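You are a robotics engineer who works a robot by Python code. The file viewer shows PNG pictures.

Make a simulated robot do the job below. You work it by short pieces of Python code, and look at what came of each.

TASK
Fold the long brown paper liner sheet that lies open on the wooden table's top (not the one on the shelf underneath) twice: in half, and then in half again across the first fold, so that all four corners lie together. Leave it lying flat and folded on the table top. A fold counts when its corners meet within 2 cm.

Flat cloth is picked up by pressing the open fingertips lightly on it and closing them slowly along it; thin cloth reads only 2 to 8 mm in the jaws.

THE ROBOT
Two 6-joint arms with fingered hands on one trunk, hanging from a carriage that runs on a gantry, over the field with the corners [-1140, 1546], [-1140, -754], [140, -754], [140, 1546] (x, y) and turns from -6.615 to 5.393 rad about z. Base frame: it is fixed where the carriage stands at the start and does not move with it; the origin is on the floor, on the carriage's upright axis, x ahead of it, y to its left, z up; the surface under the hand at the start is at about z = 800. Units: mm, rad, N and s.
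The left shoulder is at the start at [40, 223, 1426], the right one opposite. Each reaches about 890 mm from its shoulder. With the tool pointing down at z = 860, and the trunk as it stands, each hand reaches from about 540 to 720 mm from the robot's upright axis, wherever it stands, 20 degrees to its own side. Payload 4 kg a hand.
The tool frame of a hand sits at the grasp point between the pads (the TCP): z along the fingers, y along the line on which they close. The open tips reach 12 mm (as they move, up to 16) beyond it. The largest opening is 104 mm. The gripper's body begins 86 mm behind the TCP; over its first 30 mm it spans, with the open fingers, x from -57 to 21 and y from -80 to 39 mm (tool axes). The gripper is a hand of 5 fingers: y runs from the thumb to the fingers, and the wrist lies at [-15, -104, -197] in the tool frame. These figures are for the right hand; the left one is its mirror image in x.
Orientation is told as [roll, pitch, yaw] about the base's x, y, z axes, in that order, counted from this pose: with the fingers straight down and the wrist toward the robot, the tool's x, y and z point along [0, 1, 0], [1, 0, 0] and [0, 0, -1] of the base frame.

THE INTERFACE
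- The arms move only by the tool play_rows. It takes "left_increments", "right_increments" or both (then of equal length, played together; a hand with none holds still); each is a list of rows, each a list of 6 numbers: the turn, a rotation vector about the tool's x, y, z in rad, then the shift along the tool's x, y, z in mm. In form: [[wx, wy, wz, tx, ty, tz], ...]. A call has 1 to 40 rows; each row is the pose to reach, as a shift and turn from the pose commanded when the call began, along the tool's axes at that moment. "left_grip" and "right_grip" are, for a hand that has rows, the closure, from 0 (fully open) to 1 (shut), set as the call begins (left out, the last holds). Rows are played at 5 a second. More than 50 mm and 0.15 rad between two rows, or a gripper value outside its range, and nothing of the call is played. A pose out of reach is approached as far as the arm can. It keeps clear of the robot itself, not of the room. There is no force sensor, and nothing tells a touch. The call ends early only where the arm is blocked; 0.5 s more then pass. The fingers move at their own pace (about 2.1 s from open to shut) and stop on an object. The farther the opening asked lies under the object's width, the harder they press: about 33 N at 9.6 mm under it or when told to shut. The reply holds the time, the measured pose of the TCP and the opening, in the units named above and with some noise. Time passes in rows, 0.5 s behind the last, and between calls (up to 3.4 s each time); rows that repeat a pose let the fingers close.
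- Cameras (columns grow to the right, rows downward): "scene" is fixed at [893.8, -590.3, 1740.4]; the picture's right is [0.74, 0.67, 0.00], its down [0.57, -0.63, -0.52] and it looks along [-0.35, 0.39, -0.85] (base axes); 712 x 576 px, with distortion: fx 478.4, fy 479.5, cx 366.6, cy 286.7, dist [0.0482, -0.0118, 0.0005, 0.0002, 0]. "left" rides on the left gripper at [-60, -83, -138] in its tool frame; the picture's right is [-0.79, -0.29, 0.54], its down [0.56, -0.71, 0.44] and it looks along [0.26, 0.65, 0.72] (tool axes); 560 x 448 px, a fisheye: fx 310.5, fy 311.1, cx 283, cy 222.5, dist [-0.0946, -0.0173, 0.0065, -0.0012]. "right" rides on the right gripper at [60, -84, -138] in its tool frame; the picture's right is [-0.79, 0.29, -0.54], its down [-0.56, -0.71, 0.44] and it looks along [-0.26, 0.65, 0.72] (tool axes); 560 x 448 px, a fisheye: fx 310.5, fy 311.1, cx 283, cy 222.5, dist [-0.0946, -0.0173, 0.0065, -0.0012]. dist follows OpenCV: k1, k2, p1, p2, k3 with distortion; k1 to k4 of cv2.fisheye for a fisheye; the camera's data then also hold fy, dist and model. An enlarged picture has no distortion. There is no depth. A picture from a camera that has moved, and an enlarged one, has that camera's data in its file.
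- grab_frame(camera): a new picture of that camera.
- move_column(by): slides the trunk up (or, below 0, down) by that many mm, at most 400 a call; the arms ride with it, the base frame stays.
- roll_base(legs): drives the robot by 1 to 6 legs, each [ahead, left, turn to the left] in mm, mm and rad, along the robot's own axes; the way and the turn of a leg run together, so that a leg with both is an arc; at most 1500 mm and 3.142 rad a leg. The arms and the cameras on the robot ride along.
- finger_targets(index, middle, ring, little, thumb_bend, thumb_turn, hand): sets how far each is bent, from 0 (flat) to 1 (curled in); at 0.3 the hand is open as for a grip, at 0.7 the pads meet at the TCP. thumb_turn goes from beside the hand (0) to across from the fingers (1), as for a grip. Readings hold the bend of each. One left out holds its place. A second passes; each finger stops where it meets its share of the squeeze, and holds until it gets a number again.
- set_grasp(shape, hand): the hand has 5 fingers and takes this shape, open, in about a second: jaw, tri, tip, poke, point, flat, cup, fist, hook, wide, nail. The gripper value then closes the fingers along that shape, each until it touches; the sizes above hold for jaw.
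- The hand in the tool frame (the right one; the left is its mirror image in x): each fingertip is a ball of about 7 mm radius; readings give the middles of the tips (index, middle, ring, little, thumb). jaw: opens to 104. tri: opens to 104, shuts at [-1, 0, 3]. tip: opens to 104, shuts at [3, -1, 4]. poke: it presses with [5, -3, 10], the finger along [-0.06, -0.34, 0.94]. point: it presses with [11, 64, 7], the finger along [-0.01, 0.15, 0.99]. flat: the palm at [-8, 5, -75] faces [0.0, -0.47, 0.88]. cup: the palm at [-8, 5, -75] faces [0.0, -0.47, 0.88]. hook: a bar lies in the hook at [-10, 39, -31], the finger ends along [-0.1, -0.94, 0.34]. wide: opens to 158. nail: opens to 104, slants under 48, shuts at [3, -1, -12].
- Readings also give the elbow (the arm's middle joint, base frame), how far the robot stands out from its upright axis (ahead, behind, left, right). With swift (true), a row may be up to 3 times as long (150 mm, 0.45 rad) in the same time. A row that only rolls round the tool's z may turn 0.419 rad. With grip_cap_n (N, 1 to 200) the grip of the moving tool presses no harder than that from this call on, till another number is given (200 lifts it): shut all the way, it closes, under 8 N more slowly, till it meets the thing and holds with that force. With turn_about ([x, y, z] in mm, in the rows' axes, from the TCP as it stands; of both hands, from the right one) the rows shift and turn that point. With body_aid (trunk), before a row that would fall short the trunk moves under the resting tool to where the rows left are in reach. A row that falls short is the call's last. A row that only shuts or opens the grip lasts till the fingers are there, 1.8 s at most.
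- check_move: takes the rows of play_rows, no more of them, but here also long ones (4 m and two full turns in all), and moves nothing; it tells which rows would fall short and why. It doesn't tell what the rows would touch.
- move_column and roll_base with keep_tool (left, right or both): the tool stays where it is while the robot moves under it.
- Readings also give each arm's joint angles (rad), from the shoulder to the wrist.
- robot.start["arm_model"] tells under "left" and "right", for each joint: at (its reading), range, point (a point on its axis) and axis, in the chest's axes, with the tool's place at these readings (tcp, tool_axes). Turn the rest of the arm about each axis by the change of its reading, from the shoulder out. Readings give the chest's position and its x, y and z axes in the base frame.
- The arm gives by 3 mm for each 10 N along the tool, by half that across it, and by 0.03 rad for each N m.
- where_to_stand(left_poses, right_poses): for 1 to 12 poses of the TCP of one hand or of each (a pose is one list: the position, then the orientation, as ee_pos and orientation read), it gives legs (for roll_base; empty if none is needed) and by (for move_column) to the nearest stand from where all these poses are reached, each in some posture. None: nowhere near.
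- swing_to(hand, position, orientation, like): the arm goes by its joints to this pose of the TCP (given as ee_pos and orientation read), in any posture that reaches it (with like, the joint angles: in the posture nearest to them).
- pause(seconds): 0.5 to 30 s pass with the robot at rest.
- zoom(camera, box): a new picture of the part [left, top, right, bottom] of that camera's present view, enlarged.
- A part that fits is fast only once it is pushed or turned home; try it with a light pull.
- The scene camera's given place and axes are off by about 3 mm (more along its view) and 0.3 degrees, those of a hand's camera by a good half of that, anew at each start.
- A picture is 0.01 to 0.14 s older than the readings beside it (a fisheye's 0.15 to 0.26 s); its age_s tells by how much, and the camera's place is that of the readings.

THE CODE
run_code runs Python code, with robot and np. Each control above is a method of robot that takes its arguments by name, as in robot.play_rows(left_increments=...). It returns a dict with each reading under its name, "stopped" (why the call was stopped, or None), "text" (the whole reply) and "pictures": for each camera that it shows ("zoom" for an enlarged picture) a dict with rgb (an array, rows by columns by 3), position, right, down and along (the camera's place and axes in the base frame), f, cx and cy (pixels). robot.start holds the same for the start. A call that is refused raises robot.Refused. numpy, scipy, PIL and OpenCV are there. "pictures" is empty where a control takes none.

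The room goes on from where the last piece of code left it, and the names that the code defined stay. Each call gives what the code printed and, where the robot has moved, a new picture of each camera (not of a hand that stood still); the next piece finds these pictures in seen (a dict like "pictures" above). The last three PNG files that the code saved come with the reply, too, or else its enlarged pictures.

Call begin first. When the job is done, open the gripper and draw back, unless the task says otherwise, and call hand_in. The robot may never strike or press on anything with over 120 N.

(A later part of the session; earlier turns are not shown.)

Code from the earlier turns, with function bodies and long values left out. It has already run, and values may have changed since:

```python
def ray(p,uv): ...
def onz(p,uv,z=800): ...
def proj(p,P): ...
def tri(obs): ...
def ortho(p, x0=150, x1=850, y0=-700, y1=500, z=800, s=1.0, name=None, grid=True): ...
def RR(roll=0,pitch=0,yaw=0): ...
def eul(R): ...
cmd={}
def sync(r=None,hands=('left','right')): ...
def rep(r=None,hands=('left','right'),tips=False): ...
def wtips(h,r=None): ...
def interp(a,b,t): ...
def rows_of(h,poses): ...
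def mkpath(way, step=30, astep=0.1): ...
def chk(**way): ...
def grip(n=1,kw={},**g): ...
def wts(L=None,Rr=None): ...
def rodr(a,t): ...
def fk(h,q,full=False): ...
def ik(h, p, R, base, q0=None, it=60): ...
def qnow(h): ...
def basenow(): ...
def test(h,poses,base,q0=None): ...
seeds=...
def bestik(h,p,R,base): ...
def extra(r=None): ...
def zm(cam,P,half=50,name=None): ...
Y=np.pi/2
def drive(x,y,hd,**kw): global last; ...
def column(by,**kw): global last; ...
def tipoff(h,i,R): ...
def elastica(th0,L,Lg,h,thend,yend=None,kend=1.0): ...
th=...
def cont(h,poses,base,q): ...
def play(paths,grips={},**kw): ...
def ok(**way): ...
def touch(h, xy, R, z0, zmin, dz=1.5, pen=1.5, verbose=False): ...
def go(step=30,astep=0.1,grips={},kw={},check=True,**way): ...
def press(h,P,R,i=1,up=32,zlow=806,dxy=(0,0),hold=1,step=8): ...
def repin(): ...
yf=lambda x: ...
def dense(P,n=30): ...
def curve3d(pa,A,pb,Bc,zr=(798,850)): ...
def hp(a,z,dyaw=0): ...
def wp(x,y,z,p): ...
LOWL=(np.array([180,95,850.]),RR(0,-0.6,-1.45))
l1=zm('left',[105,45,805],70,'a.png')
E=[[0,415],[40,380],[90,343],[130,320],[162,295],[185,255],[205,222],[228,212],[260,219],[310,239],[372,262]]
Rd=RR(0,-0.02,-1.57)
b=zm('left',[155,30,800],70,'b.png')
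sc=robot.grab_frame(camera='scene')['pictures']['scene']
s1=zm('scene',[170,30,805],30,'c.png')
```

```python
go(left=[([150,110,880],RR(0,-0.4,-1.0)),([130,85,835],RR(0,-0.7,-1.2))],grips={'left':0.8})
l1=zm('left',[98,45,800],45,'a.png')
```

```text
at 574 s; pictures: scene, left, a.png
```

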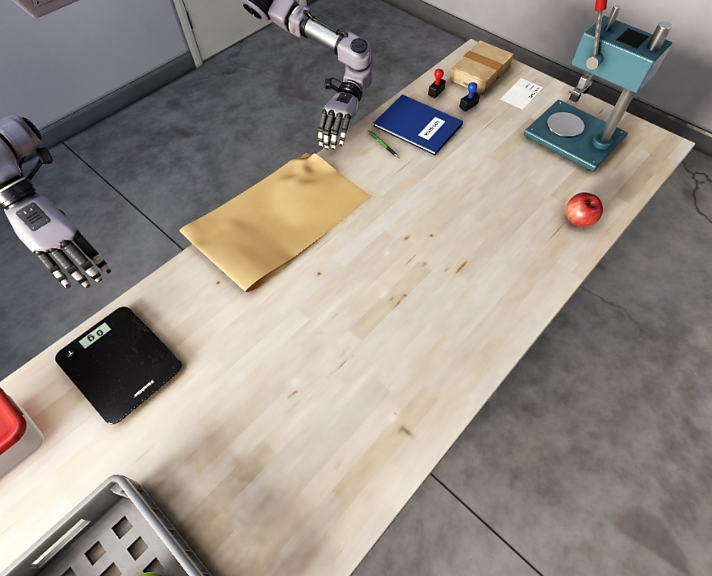

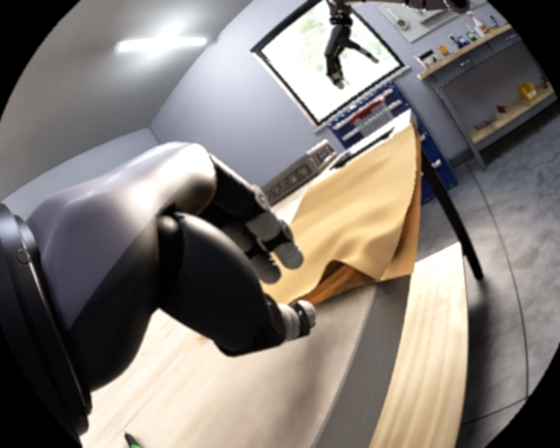

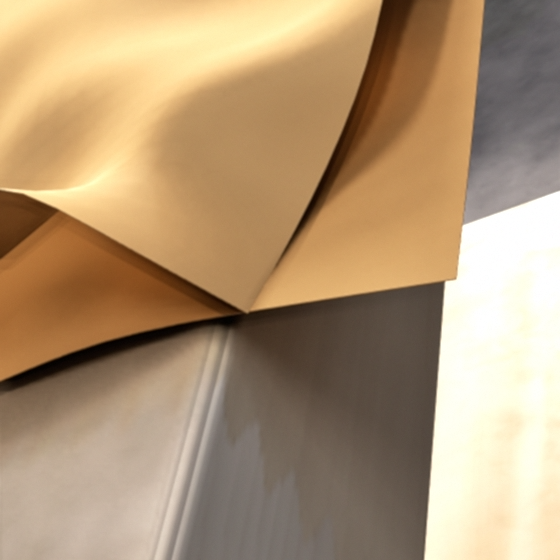

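```python
Rt=RR(0,-1.0,0)
go(left=[([100,85,880],RR(0,-0.7,-0.8)),([40,35,880],RR(0,-0.9,-0.1))],grips={'left':0.1})
grip(n=5,left=0.1)
oT=tipoff('left',4,Rt); print(oT)
def th(P,R=None,h='left'):
    R=Rt if R is None else R; return (np.array(P,float)-tipoff(h,4,R),R)
print(ok(left=[th([30,30,820]),th([30,30,770]),th([84,30,770]),th([84,30,815])]))
print(ik('left',*th([30,30,770]),basenow(),qnow('left')))
```

```text
left hand would fall short: row 2 (row 2: joint 4 at its end (1 is at the shoulder); short by 38.0 mm and 0.367 rad; another posture of the arm reaches the last pose; with body_aid the robot looks for
Traceback (most recent call last):
  File "code94", line 3, in <module>
    go(left=[([100,85,880],RR(0,-0.7,-0.8)),([40,35,880],RR(0,-0.9,-0.1))],grips={'left':0.1})
    ~~^^^^^^^^^^^^^^^^^^^^^^^^^^^^^^^^^^^^^^^^^^^^^^^^^^^^^^^^^^^^^^^^^^^^^^^^^^^^^^^^^^^^^^^^
  File "code36", line 6, in go
    if 'every row' not in t: print(t); raise RuntimeError('not in reach')
                                       ^^^^^^^^^^^^^^^^^^^^^^^^^^^^^^^^^^
RuntimeError: not in reach
at 576 s; pictures: scene
```

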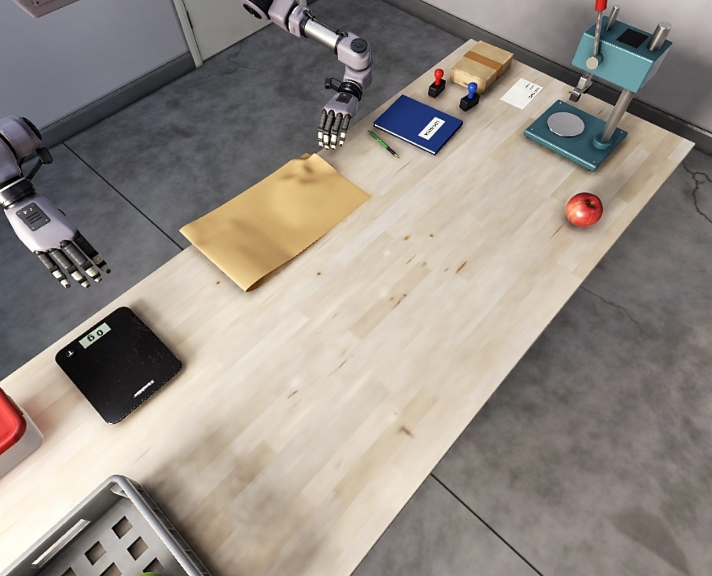

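```python
def P6(w): return [*w[0],*eul(w[1])]
thumbo=np.array([0,-55,2.5])
for yl,pr in ((-0.5,0.2),(-0.5,0.0),(-0.8,0.1),(0,0.2)):
    RL=RR(0,-1.0,yl); RRr=RR(0,pr,Y)
    Ls=[P6((np.array(p,float)-RL@thumbo,RL)) for p in ([40,50,770],[84,40,770],[84,40,820])]
    Rs_=[P6((np.array(p,float)-RRr@np.array([10,58,3.5]),RRr)) for p in ([115,38,850],[115,38,808])]
    print(yl,pr); wts(Ls,Rs_)
```

```text
-0.5 0.2
legs: [[-75.0, 75.0, 0.0], [0.0, 0.0, 0.262]]
by: -100.0
-0.5 0.0
legs: [[0.0, 75.0, 0.0], [0.0, 0.0, 0.262]]
by: -100.0
-0.8 0.1
legs: [[75.0, 225.0, 0.0]]
by: 0.0
0 0.2
legs: None
by: None
at 578 s; pictures: scene
```

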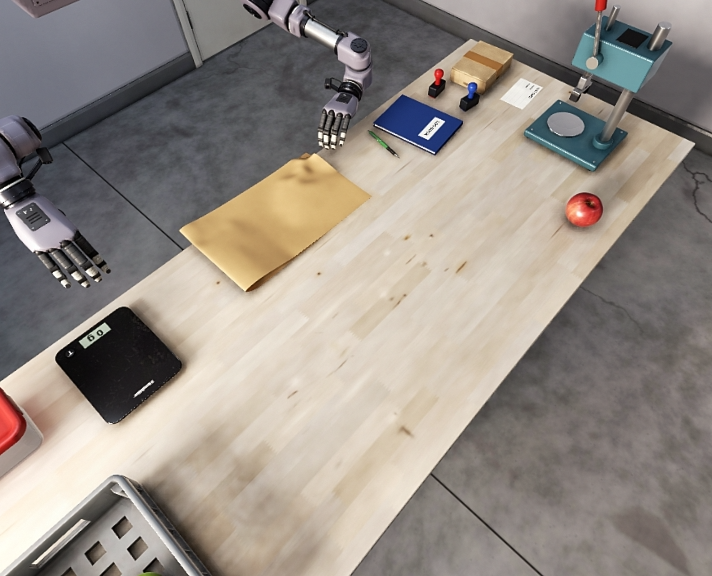

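```python
go(left=[([130,85,900],None),([120,110,960],RR(0,-0.4,-0.8))])
last=robot.set_grasp(shape='point',hand='left'); print(last['left_fingertips'])
io=np.array(last['left_fingertips'][0])
for yl,pl,pr in ((-0.5,-1.1,0.2),(-0.8,-1.1,0.2),(-0.8,-1.0,0.15),(-1.1,-1.0,0.2)):
    RL=RR(0,pl,yl); RRr=RR(0,pr,Y)
    Ls=[P6((np.array(p,float)-RL@io,RL)) for p in ([40,70,770],[84,40,770],[84,40,820])]
    Rs_=[P6((np.array(p,float)-RRr@np.array([10,58,3.5]),RRr)) for p in ([115,38,850],[115,38,808])]
    print(yl,pl,pr,'wrist',np.array(Ls[1][:3])+RL@[15,-104,-197],'cam',np.array(Ls[1][:3])+RL@[-60,-83,-138]); wts(Ls,Rs_)
```

```text
[[-12.2, 63.9, 0.5], [10.0, -8.1, -53.1], [26.2, -9.5, -59.8], [41.1, -12.8, -61.6], [-19.9, 32.8, -27.8]]
-0.5 -1.1 0.2 wrist [-124.3  184.8  710. ] cam [-105.7   89.2  701.9]
legs: [[150.0, 150.0, 0.0], [0.0, 0.0, 0.524]]
by: -100.0
-0.8 -1.1 0.2 wrist [-72.2 239.8 710. ] cam [-82.7 143.  701.9]
legs: [[75.0, 225.0, 0.0], [0.0, 0.0, 0.262]]
by: -100.0
-0.8 -1.0 0.15 wrist [-75.5 243.2 735.4] cam [-86.8 147.2 721.2]
legs: [[0.0, 225.0, 0.0]]
by: -100.0
-1.1 -1.0 0.2 wrist [ -8.3 281.3 735.4] cam [-47.5 192.9 721.2]
legs: [[75.0, 225.0, 0.0], [0.0, 0.0, 0.262]]
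by: -100.0
at 585 s; pictures: scene, left
```

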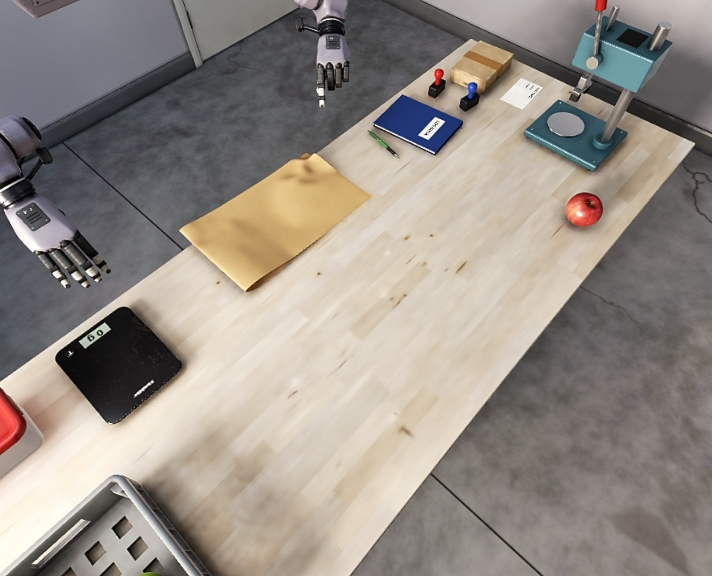

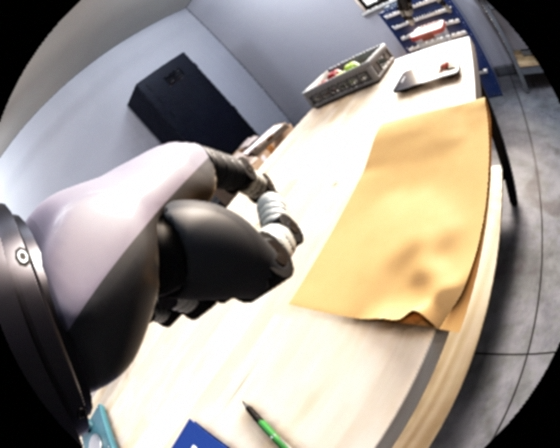

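```python
seeds['right']=[np.array([0.3,0.3,1.5,-0.3,-1.0,-0.8]),np.array([0.3,0.5,1.5,0,-0.6,-1.4]),np.array([-0.3,0.5,1.9,0.3,-0.3,0.0]),np.array([0.2,0.1,1.2,-0.2,-1.3,-1.0])]
seeds['left']=[s*np.array([1,1,1,-1,1,-1]) for s in seeds['right']]
np.set_printoptions(precision=2)
B0=(132,-430,0.091,1331)
for h,p,R,res in (('right',[610,-510,880],RR(0,0.12,Y+0.07),'ok'),('right',[590,-510,824],RR(0,0.12,Y+0.07),'fail'),('right',[612,-540,815],RR(0,0.12,Y+0.07),'ok'),('left',[575,-280,812],RR(0,0,-1.5),'ok'),('left',[565,-280,900],RR(0,.15,-1.5),'fail'),('left',[575,-180,900],RR(0,0,0.07),'fail'),('left',[560,-130,812],RR(0,0,0.07),'ok')):
    print(res,bestik(h,p,R,B0)[0])
RL=RR(0,-1.0,-0.5); RRr=RR(0,0.15,Y)
LP=[(np.array(p,float)-RL@io,RL) for p in ([50,60,770],[84,40,820])]
RP=[(np.array(p,float)-RRr@np.array([10,58,3.5]),RRr) for p in ([115,38,850],[115,38,808])]
res=[]
for cz in (1180,1260,1340):
 for hd in (0,0.25,0.5):
  for bx in (-500,-400,-300):
   for by in (-200,-100,0,100):
     o=[bestik('left',*LP[0],(bx,by,hd,cz))]
     if o[0] is None: continue
     o+=[bestik('right',*RP[1],(bx,by,hd,cz))]
     if o[1] is None: continue
     res.append((round(min(min(x[2] for x in o),min(x[0][1] for x in o)+0.1),2),cz,hd,bx,by,o[0][0],o[1][0]))
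for r in sorted(res,key=lambda r:-r[0])[:8]: print(r)
```

```text
ok [ 0.32 -0.21  1.67  0.35 -1.93 -1.35]
fail [ 0.24 -0.21  1.6   0.33 -1.79 -1.42]
ok [ 0.29 -0.11  1.52  0.43 -1.76 -1.43]
ok [ 0.26 -0.15  1.53  0.51 -1.75 -1.45]
Traceback (most recent call last):
  File "code97", line 7, in <module>
    print(res,bestik(h,p,R,B0)[0])
              ~~~~~~~~~~~~~~~~^^^
TypeError: 'NoneType' object is not subscriptable
at 585 s; pictures: none, as the robot has not moved
```

```python
RL=RR(0,-1.0,-0.5); RRr=RR(0,0.15,Y)
LP=[(np.array(p,float)-RL@io,RL) for p in ([50,60,770],[84,40,820])]
RP=[(np.array(p,float)-RRr@np.array([10,58,3.5]),RRr) for p in ([115,38,850],[115,38,808])]
def score(o): return min(min(x[2] for x in o),min(x[0][1] for x in o)+0.2)
res=[]
for cz in (1180,1260,1340):
 for hd in (0,0.25,0.5):
  for bx in (-500,-400,-300):
   for by in (-200,-100,0,100):
     o=[bestik('left',*LP[0],(bx,by,hd,cz))]
     if o[0] is None: continue
     o+=[bestik('right',*RP[1],(bx,by,hd,cz))]
     if o[1] is None: continue
     res.append((round(score(o),2),cz,hd,bx,by,o[0][0],o[1][0]))
for r in sorted(res,key=lambda r:-r[0])[:8]: print(r)
```

```text
(np.float64(0.1), 1260, 0.5, -400, -100, array([ 0.07, -0.1 ,  1.17,  1.77, -1.03, -2.01]), array([ 0.32, -0.08,  1.71,  0.36, -1.77, -0.94]))
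(np.float64(0.07), 1340, 0.25, -400, 0, array([ 0.13, -0.07,  0.68,  2.23, -1.03, -2.59]), array([ 0.35, -0.13,  1.41,  0.35, -1.61, -1.24]))
(np.float64(0.06), 1180, 0.5, -500, -200, array([ 0.4 , -0.03,  1.02,  1.73, -1.01, -1.81]), array([ 0.79, -0.14,  1.17,  0.31, -1.68, -0.91]))
(np.float64(0.06), 1260, 0.25, -500, 0, array([ 0.17, -0.14,  1.01,  1.95, -0.8 , -2.21]), array([ 0.69, -0.06,  1.12,  0.43, -1.65, -1.22]))
(np.float64(0.06), 1340, 0.5, -300, 0, array([-0.08, -0.14,  0.94,  1.92, -1.12, -2.42]), array([-0.12,  0.05,  1.99,  0.48, -1.6 , -0.98]))
(np.float64(0.05), 1260, 0, -500, 100, array([ 0.04, -0.15,  1.14,  2.19, -0.63, -2.42]), array([ 0.89, -0.14,  0.74,  0.4 , -1.58, -1.45]))
(np.float64(0.05), 1260, 0.25, -400, 0, array([-0.15, -0.13,  1.39,  1.88, -0.82, -2.11]), array([ 0.38, -0.15,  1.62,  0.34, -1.84, -1.15]))
(0.02, 1180, 0.5, -400, -100, array([-0.06, -0.16,  1.59,  1.52, -1.01, -1.67]), array([ 0.41, -0.09,  1.86,  0.37, -1.98, -0.85]))
at 585 s; pictures: none, as the robot has not moved
```

```python
np.set_printoptions(precision=1)
drive(-400,-100,0.5); column(-70)
def li(P,R=None):
    R=RL if R is None else R; return (np.array(P,float)-R@io,R)
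def ri(P,R=None):
    R=RRr if R is None else R; return (np.array(P,float)-R@np.array([10,58,3.5]),R)
print(ok(left=[li([0,200,860],RR(0,-0.7,-0.4)),li([20,70,800]),li([40,55,768]),li([84,40,768]),li([84,40,820])]))
print(ok(right=[ri([130,-50,900]),ri([115,38,860]),ri([115,38,808])]))
```

```text
base [-403.9, -96.6, 0.517] [-400.0, -99.3, 1330.4] None
chest [-399.8, -99.3, 1260.5] None
left hand would fall short: row 5 (row 5: the arm would meet the robot's body; short by 17.0 mm and 0.0 rad; the last pose is in reach with the trunk moved by 50.0 mm; with body_aid the robot looks fo
every row is in reach
at 591 s; pictures: scene, right, left
```

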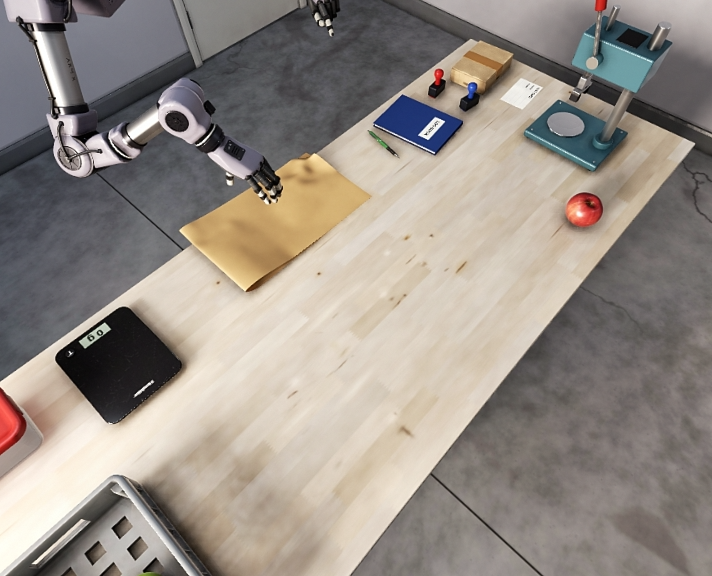

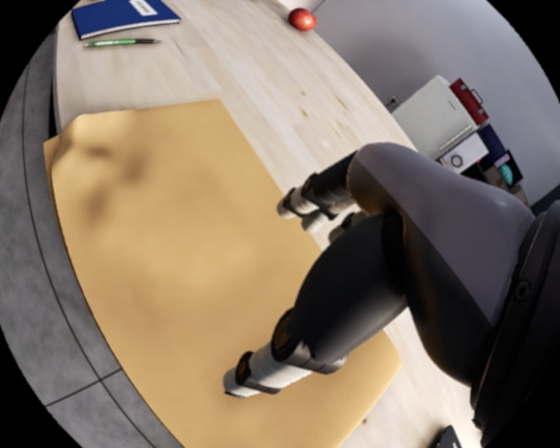

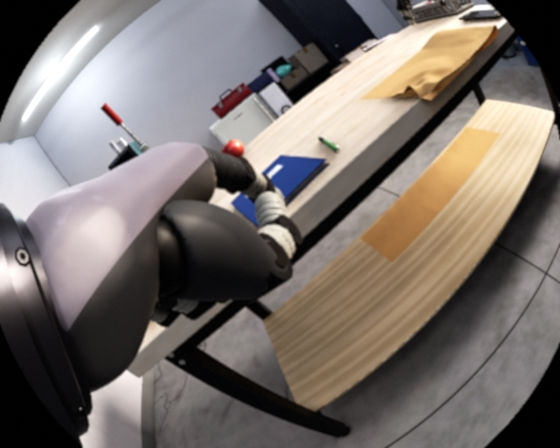

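```python
column(45); drive(-398,-112,0.517)
print(ok(left=[li([0,200,860],RR(0,-0.7,-0.4)),li([20,70,800]),li([40,55,768]),li([84,40,768]),li([84,40,825])]))
print(ok(right=[ri([130,-50,900]),ri([115,38,860]),ri([115,38,808])]))
go(left=[li([0,200,860],RR(0,-0.7,-0.4)),li([20,70,800]),li([40,55,770])],right=[ri([130,-50,900])]*3)
go(left=li([80,42,770]),step=8); rep(tips=True)
r1=zm('right',[100,45,800],60,'a.png'); l1=zm('left',[100,45,800],90,'b.png')
```

```text
chest [-400.6, -99.0, 1305.0] None
base [-394.7, -117.6, 0.512] [-393.4, -114.0, 1305.2] None
left hand would fall short: row 4, 5 (row 4: the arm is stretched; short by 12.0 mm and 0.0 rad; another posture of the arm reaches the last pose; with body_aid the robot looks for a place from which 
every row is in reach
EXTRA ['left hand out of reach, approached as far as the arm can: row 6 (row 6: the arm is stretched; short by 4.0 mm and 0.0 rad)']
Traceback (most recent call last):
  File "code100", line 6, in <module>
    go(left=li([80,42,770]),step=8); rep(tips=True)
    ~~^^^^^^^^^^^^^^^^^^^^^^^^^^^^^
  File "code36", line 7, in go
    return _go(step=step,astep=astep,grips=grips,kw=kw,**way)
  File "code3", line 56, in go
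    return play(mkpath(way,step,astep),grips,**kw)
  File "code25", line 6, in play
    sync(r,tuple(paths)); raise RuntimeError('fell short')
                          ^^^^^^^^^^^^^^^^^^^^^^^^^^^^^^^^
RuntimeError: fell short
at 603 s; pictures: scene, right, left
```

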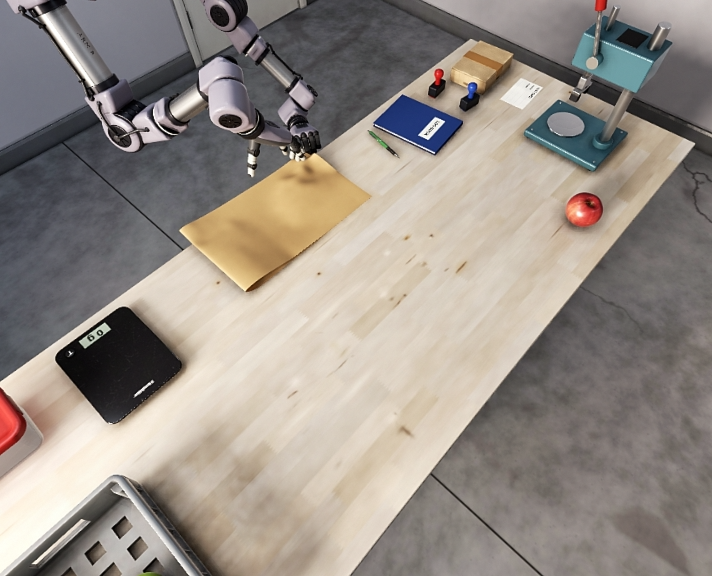

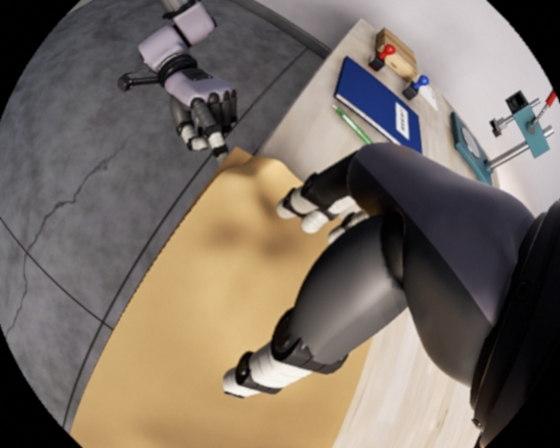

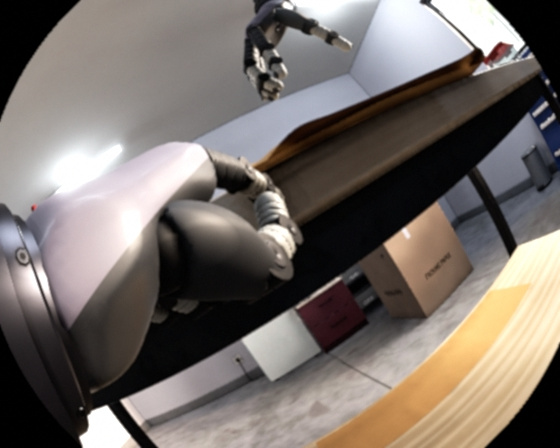

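```python
column(-22,keep_tool='both'); rep(tips=True)
go(left=[li([83,42,772]),li([83,42,796])],step=4); rep(hands=['left'],tips=True)
r1=zm('right',[100,45,800],50,'a.png'); s1=zm('scene',[100,45,800],25,'b.png')
```

```text
chest [-393.0, -115.3, 1284.0] None
left [ 52.1  70.8 717.6] d [0. 0. 0.] ori [0.002, -0.997, -0.499] w 0.1 bend [0.29, 1.0, 1.0, 1.0, 0.99, 0.88]
   tips [[77.0, 44.9, 770.6], [10.6, 104.5, 743.5], [13.9, 121.1, 743.4], [17.3, 136.7, 745.1], [38.5, 58.8, 758.5]]
right [ 138.6 -107.1  913.1] d [0. 0. 0.] ori [0.002, 0.149, 1.576] w 96.3 bend [0.31, 0.3, 0.3, 0.31, 0.35, 0.97]
   tips [[127.1, -52.1, 899.8], [147.9, -48.4, 900.0], [168.7, -48.5, 904.6], [193.5, -51.8, 923.2], [138.0, -165.9, 920.7]]
left [ 59.   67.9 740.6] d [ 0.8 -1.6 -1.9] ori [0.004, -0.997, -0.501] w 0.1 bend [0.29, 1.0, 1.0, 1.0, 0.99, 0.88]
   tips [[83.9, 42.0, 793.6], [17.5, 101.6, 766.5], [20.8, 118.2, 766.4], [24.2, 133.8, 768.2], [45.4, 55.8, 781.5]]
at 609 s; pictures: scene, left, a.png, b.png
```

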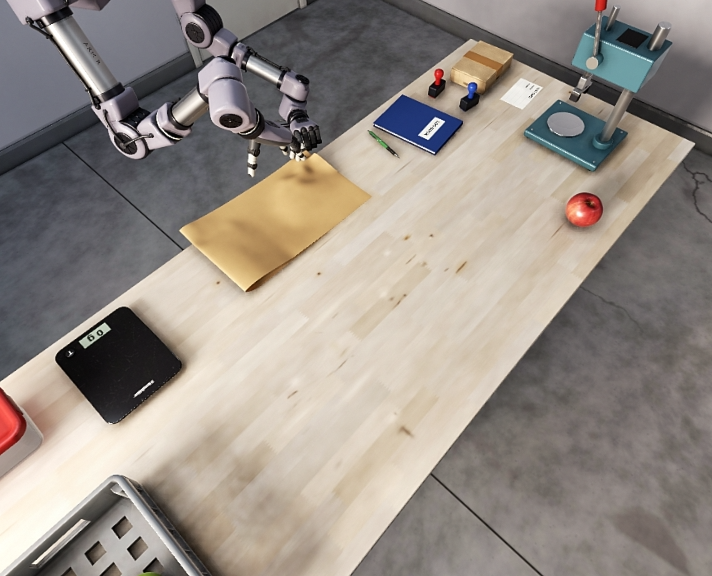

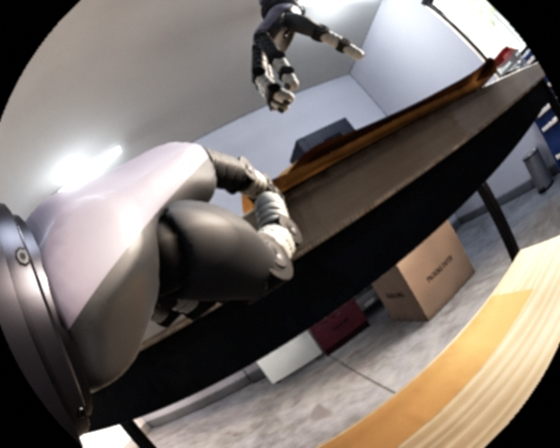

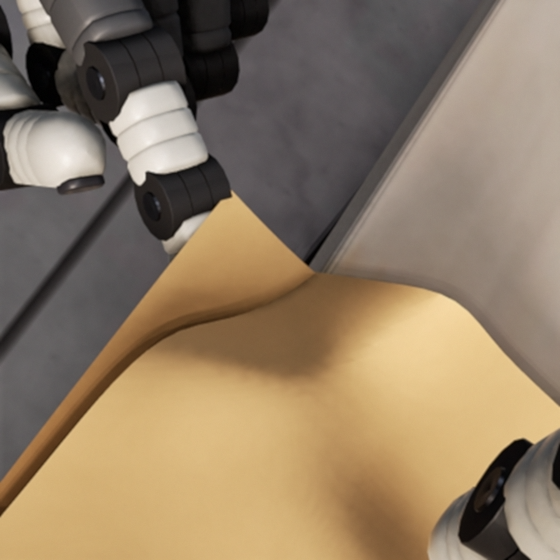

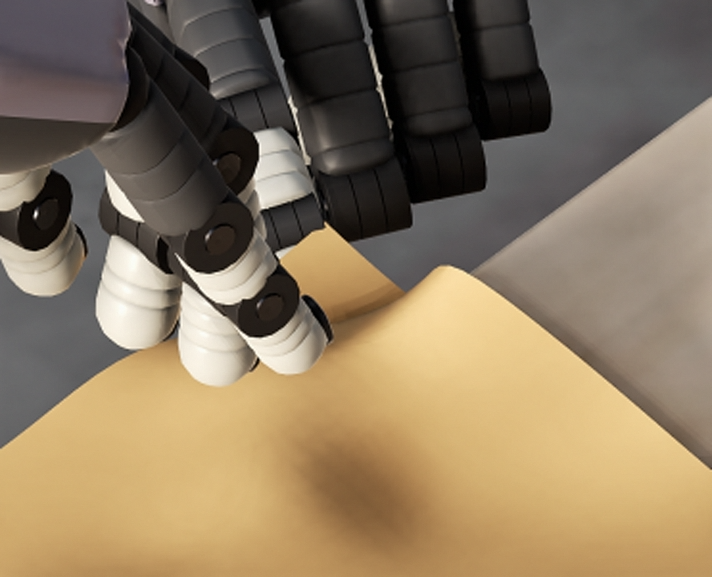

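```python
print('apex',tri([(r1,[455,298]),(s1,[447,266])]),'bottom corner',tri([(r1,[232,191]),(s1,[326,227])]),'tip',onz(r1,[[317,272]],801))
```

```text
apex (array([124.1,  47.9, 823.4]), [2.0358239474510427, 2.035823947451169]) bottom corner (array([ 77.5,  57. , 798.1]), [2.0092851759817885, 2.0092851759819]) tip [[100.3  53.5 801. ]]
at 609 s; pictures: none, as the robot has not moved
```

```python
RRr=RR(-0.12,0.15,Y); ro=np.array(last['right_fingertips'][0])
def ri(P,R=None):
    R=RRr if R is None else R; return (np.array(P,float)-R@ro,R)
go(right=[ri([122,20,880]),ri([121,41,845])],step=20)
go(right=[ri([122,41,832]),ri([126,41,823]),ri([126,41,817])],step=3); rep(tips=True)
r1=zm('right',[105,45,805],60,'a.png'); s1=zm('scene',[100,45,800],25,'b.png')
```

```text
left [ 58.9  68.2 740.5] d [ 0.7 -1.3 -2. ] ori [0.004, -0.999, -0.501] w 96.0 bend [0.29, 1.0, 1.0, 1.0, 0.99, 0.88]
   tips [[83.7, 42.3, 793.5], [17.3, 101.9, 766.3], [20.7, 118.5, 766.2], [24.1, 134.2, 767.9], [45.2, 56.2, 781.4]]
right [137.5 -13.6 830.9] d [ 1.   0.2 -0.8] ori [-0.119, 0.151, 1.569] w 96.3 bend [0.31, 0.3, 0.3, 0.31, 0.35, 0.97]
   tips [[127.1, 41.2, 816.2], [147.6, 45.1, 818.9], [167.8, 45.4, 825.9], [190.2, 42.3, 847.4], [136.6, -72.4, 838.5]]
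at 617 s; pictures: scene, right, left, a.png, b.png
```

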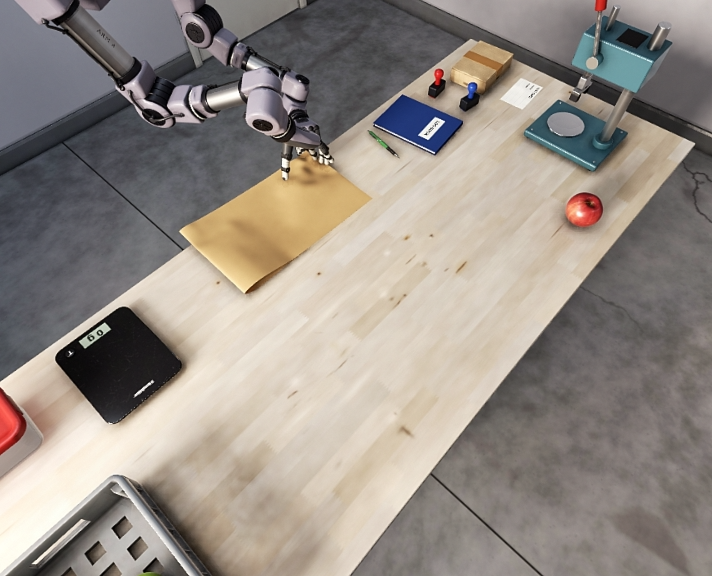

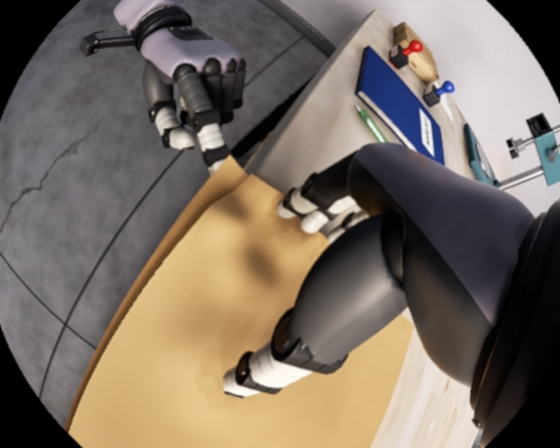

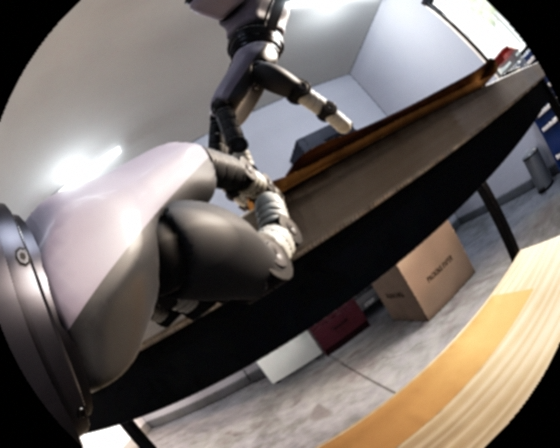

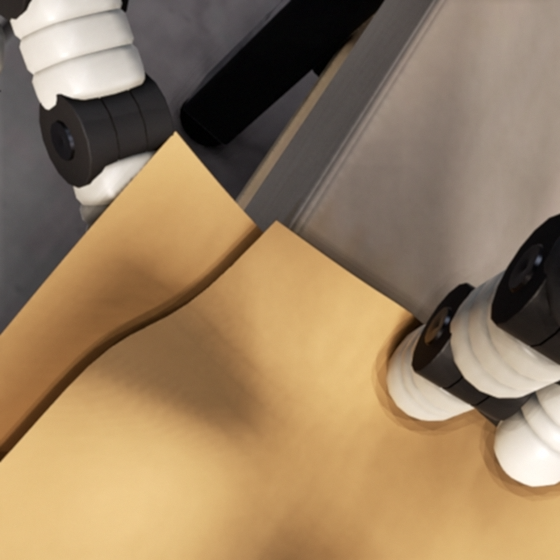

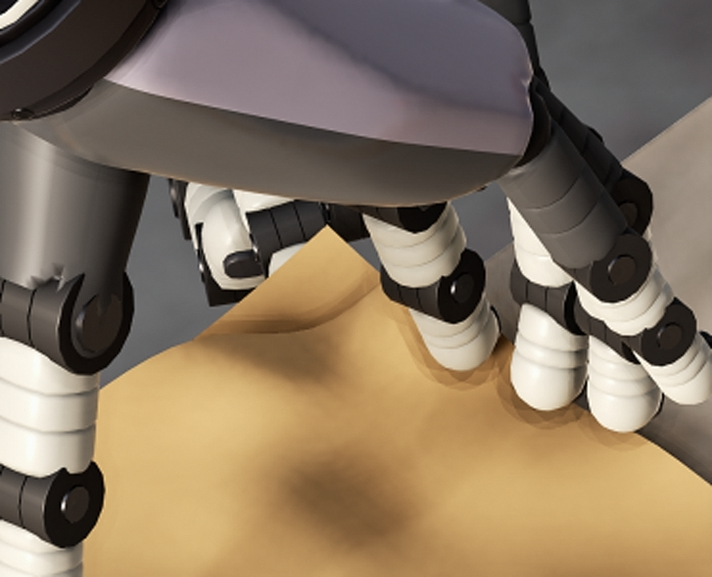

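```python
go(left=li([83,42,793]))
go(right=[ri([118,41,814]),ri([110,41,812]),ri([109,41,807])],step=2.5); rep(tips=True)
r1=zm('right',[100,45,805],70,'a.png'); s1=zm('scene',[130,45,800],35,'b.png')
```

```text
left [ 59.3  69.  737.9] d [ 1.1 -0.5 -1.6] ori [0.004, -0.999, -0.501] w 96.0 bend [0.29, 1.0, 1.0, 1.0, 0.99, 0.88]
   tips [[84.1, 43.1, 790.9], [17.7, 102.7, 763.7], [21.1, 119.3, 763.6], [24.5, 135.0, 765.3], [45.6, 57.0, 778.8]]
right [120.3 -13.3 821.1] d [ 0.8  0.5 -0.6] ori [-0.12, 0.15, 1.568] w 95.6 bend [0.31, 0.3, 0.3, 0.31, 0.35, 0.97]
   tips [[109.9, 41.6, 806.4], [130.4, 44.7, 810.1], [150.6, 45.6, 816.2], [173.1, 42.6, 837.7], [119.4, -72.1, 828.7]]
at 623 s; pictures: scene, right, left, a.png, b.png
```

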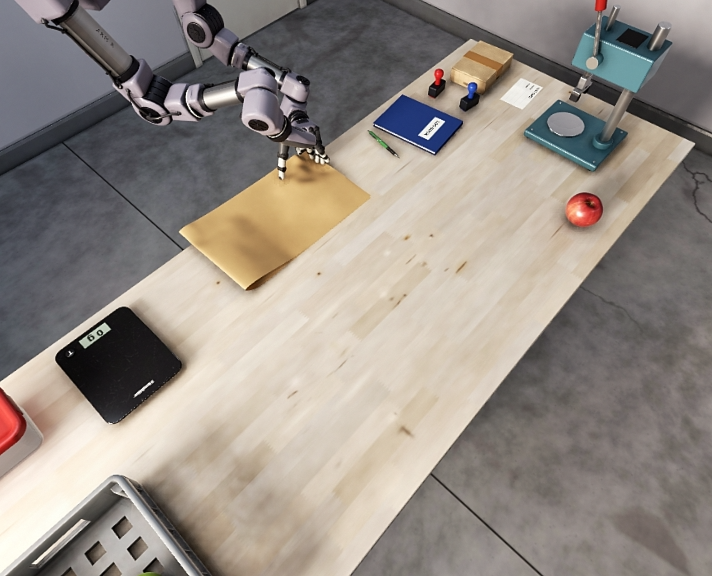

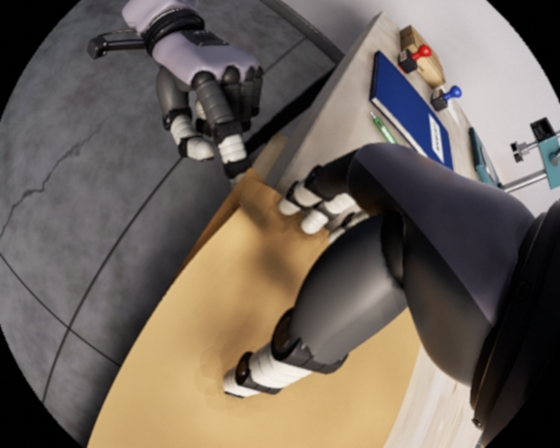

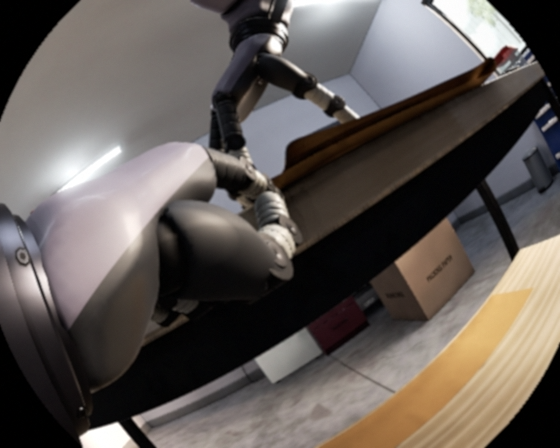

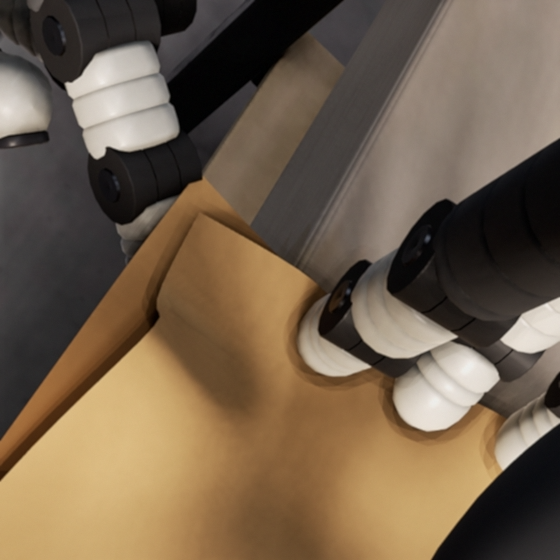

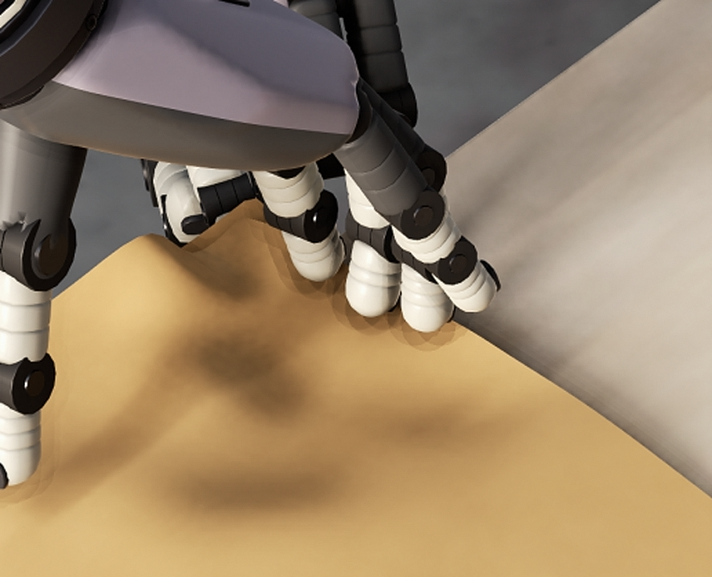

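```python
go(left=li([83,42,800]))
go(right=ri([135,41,806.5]),left=li([98,42,809]),step=3); rep(tips=True)
go(right=ri([175,41,806.5]),left=li([60,55,809]),step=4); rep(tips=True)
r1=zm('right',[160,30,805],110,'a.png')
```

```text
left [ 74.3  71.2 755.3] d [ 1.1  1.7 -0.2] ori [0.004, -0.999, -0.499] w 96.0 bend [0.29, 1.0, 1.0, 1.0, 0.99, 0.88]
   tips [[98.5, 44.8, 808.1], [32.6, 104.8, 781.1], [36.0, 121.4, 781.0], [39.4, 137.1, 782.7], [60.7, 59.1, 796.2]]
right [147.1 -11.9 821.5] d [1.6 1.9 0.3] ori [-0.122, 0.147, 1.57] w 94.2 bend [0.36, 0.3, 0.3, 0.31, 0.35, 0.97]
   tips [[137.7, 37.4, 808.8], [158.4, 45.2, 809.9], [177.3, 47.1, 816.8], [199.7, 44.0, 838.4], [146.3, -70.8, 828.9]]
left [ 35.   83.7 752.8] d [-0.2  1.2 -2.7] ori [0.004, -1.0, -0.501] w 96.0 bend [0.29, 1.0, 1.0, 1.0, 0.99, 0.88]
   tips [[59.1, 57.2, 805.7], [-6.6, 117.4, 778.5], [-3.2, 134.0, 778.4], [0.2, 149.7, 780.2], [21.3, 71.7, 793.7]]
right [186.2 -13.  819.3] d [ 0.7  0.8 -1.9] ori [-0.118, 0.147, 1.569] w 94.3 bend [0.36, 0.3, 0.3, 0.31, 0.35, 0.97]
   tips [[177.6, 35.7, 805.8], [197.6, 44.1, 807.6], [216.5, 46.0, 814.5], [239.0, 42.8, 836.0], [185.3, -71.8, 826.7]]
at 633 s; pictures: scene, right, left, a.png
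```

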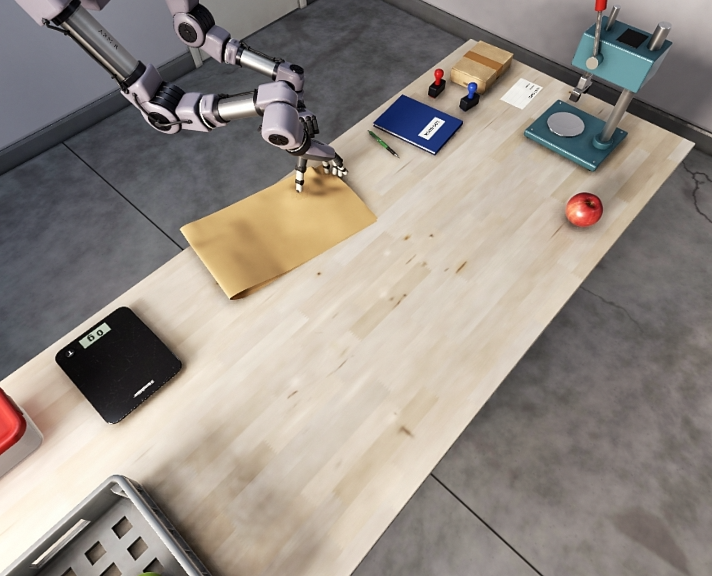

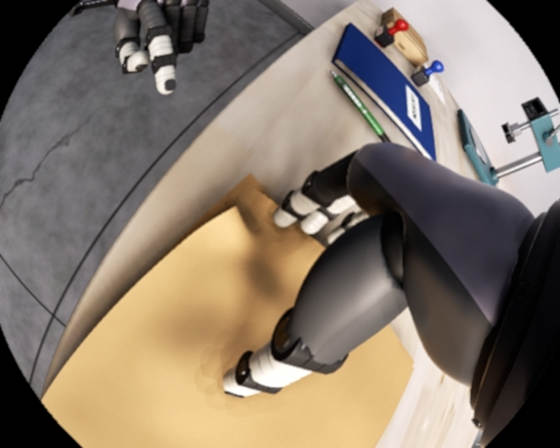

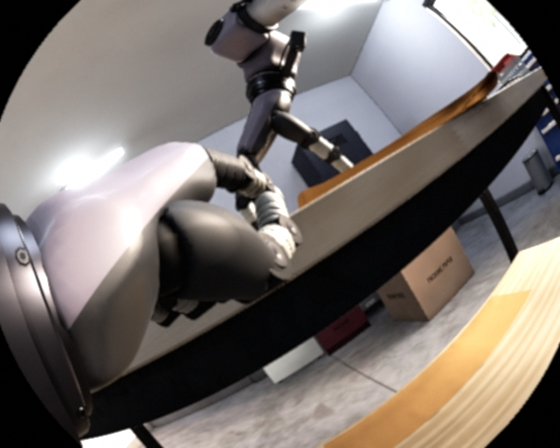

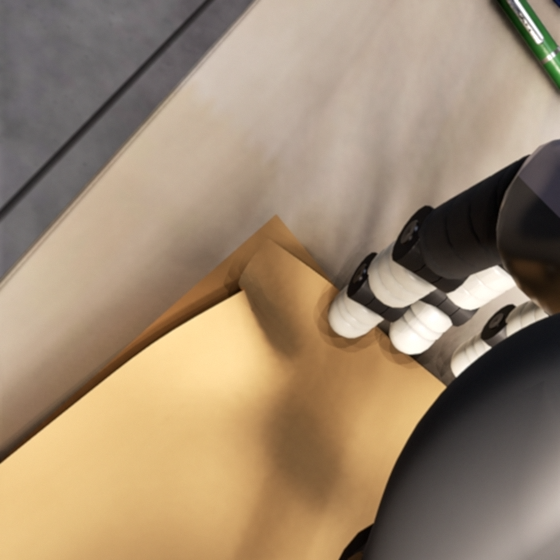

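```python
go(right=[ri([175,41,840]),ri([230,-20,900])],step=10)
go(left=[li([20,90,880]),li([60,120,900],RR(0,-0.55,-0.7))])
l1=zm('left',[165,20,805],70,'a.png'); r1=zm('right',[165,20,805],70,'b.png'); s1=zm('scene',[170,10,800],30,'c.png')
```

```text
at 643 s; pictures: scene, right, left, a.png, b.png, c.png
```

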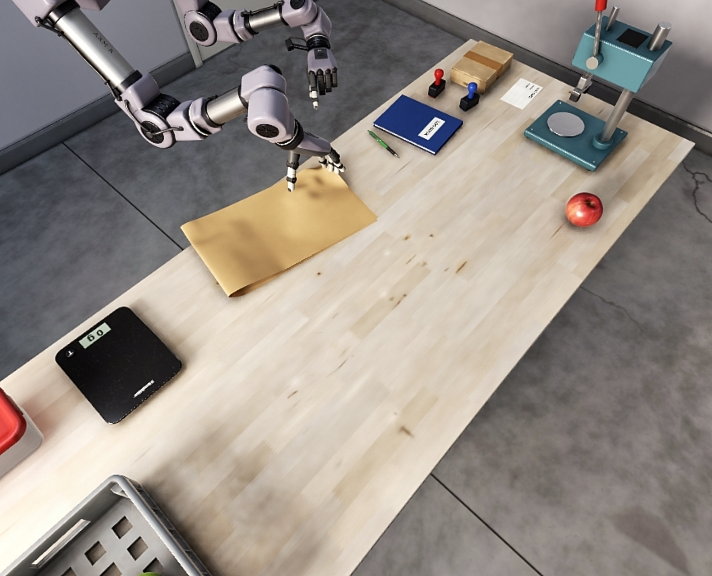

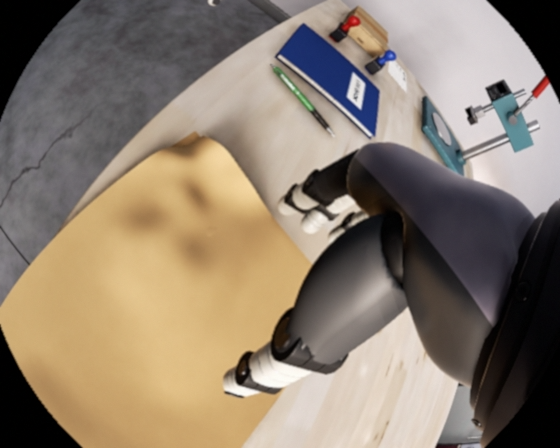

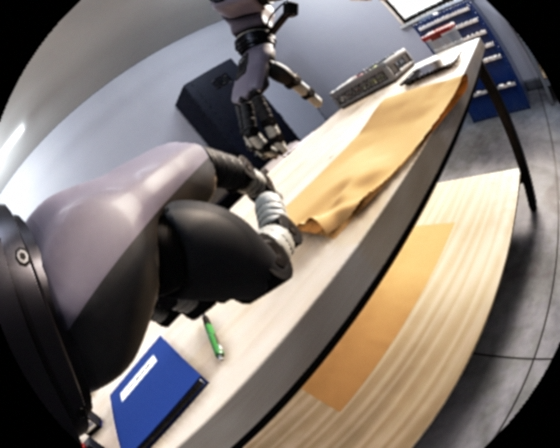

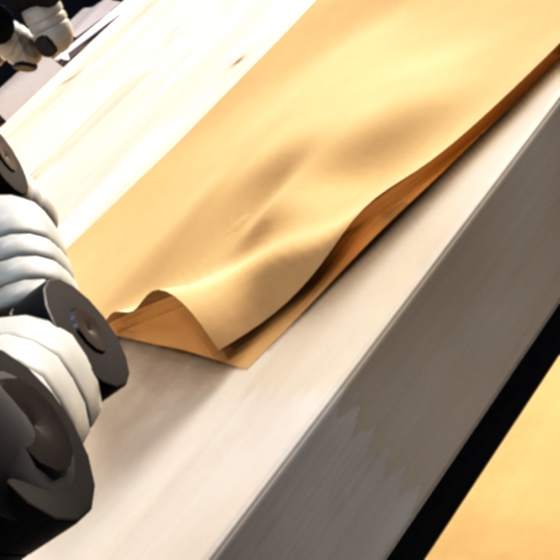

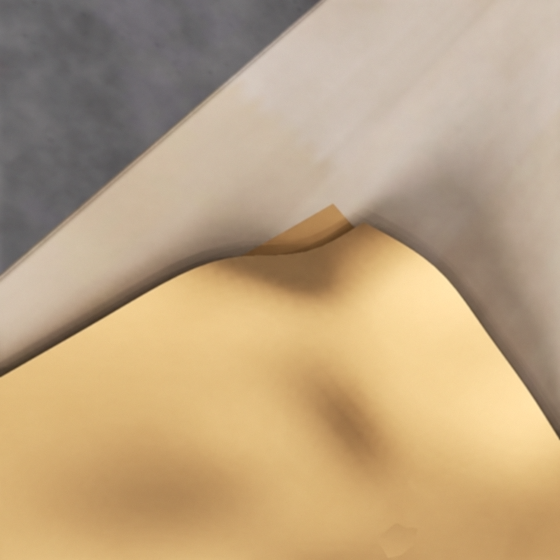

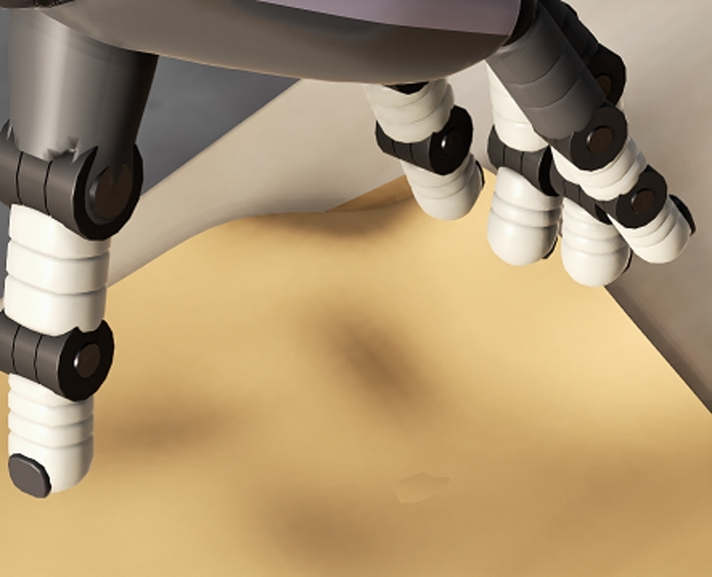

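```python
print('B',tri([(l1,[247,368]),(r1,[333,205])]),'T',tri([(l1,[220,350]),(r1,[360,224])]),'apex',tri([(l1,[163,291]),(r1,[440,272])]))
print(onz(seen['scene'],[[377,219],[230,296],[181,227]],802))
print(curve3d(l1,[[220,350],[260,325],[300,288],[330,252],[360,214],[400,183],[450,148],[500,105]],r1,[[360,224],[330,243],[295,253],[250,254],[215,260],[170,280],[100,320],[0,376]]))
```

```text
B (array([146.1,  54.5, 800. ]), [0.44141084718447554, 0.44141084718445595]) T (array([155.7,  52. , 805.5]), [0.008133008762786179, 0.008133008762709525]) apex (array([180.1,  42.5, 823.8]), [1.4085231877394488, 1.4085231877394153])
[[ 390.9    2.1  802. ]
 [ 293.2 -389.9  802. ]
 [  49.6 -344.1  802. ]]
[[155.8  51.9 805.5   0.5]
 [151.3  38.1 802.8   0.6]
 [142.8  24.2 804.5   1. ]
 [136.2  12.3 807.8   1.3]
 [131.8  -1.7 810.2   1.1]
 [127.8 -17.7 808.5   1. ]
 [122.5 -37.2 805.5   1.5]
 [113.9 -55.4 806.   44.1]]
at 643 s; pictures: none, as the robot has not moved
```

```python
Ra=RR(-0.12,0.15,Y-0.15); ro=np.array(last['right_fingertips'][0]); print(ro)
go(left=[li([20,110,870]),li([25,70,790]),li([30,60,775])])
go(right=[ri([181,33,860],Ra),ri([181,33,835],Ra)],step=15)
go(right=[ri([184,34,818],Ra),ri([184,34,807],Ra)],step=3); rep(hands=['right'],tips=True)
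r1=zm('right',[165,30,805],70,'a.png')
go(right=ri([110,40,807],RRr),step=4); rep(hands=['right'],tips=True)
r2=zm('right',[95,35,805],70,'b.png')
```

```text
[11.7 59.   2.5]
right [187.8 -24.4 819.6] d [ 1.2  0.4 -0.1] ori [-0.117, 0.146, 1.422] w 94.9 bend [0.31, 0.3, 0.3, 0.31, 0.35, 0.97]
   tips [[186.0, 33.5, 806.8], [207.4, 30.4, 808.0], [226.4, 29.5, 814.8], [248.2, 23.1, 836.3], [178.3, -82.5, 826.9]]
right [124.5 -17.1 820.2] d [3.2 0.7 0.5] ori [-0.123, 0.145, 1.567] w 94.9 bend [0.36, 0.3, 0.3, 0.31, 0.35, 0.97]
   tips [[115.1, 31.6, 806.2], [136.0, 40.0, 808.7], [154.9, 41.8, 815.6], [177.2, 38.6, 837.2], [123.5, -76.0, 827.5]]
at 657 s; pictures: scene, right, left, a.png, b.png
```

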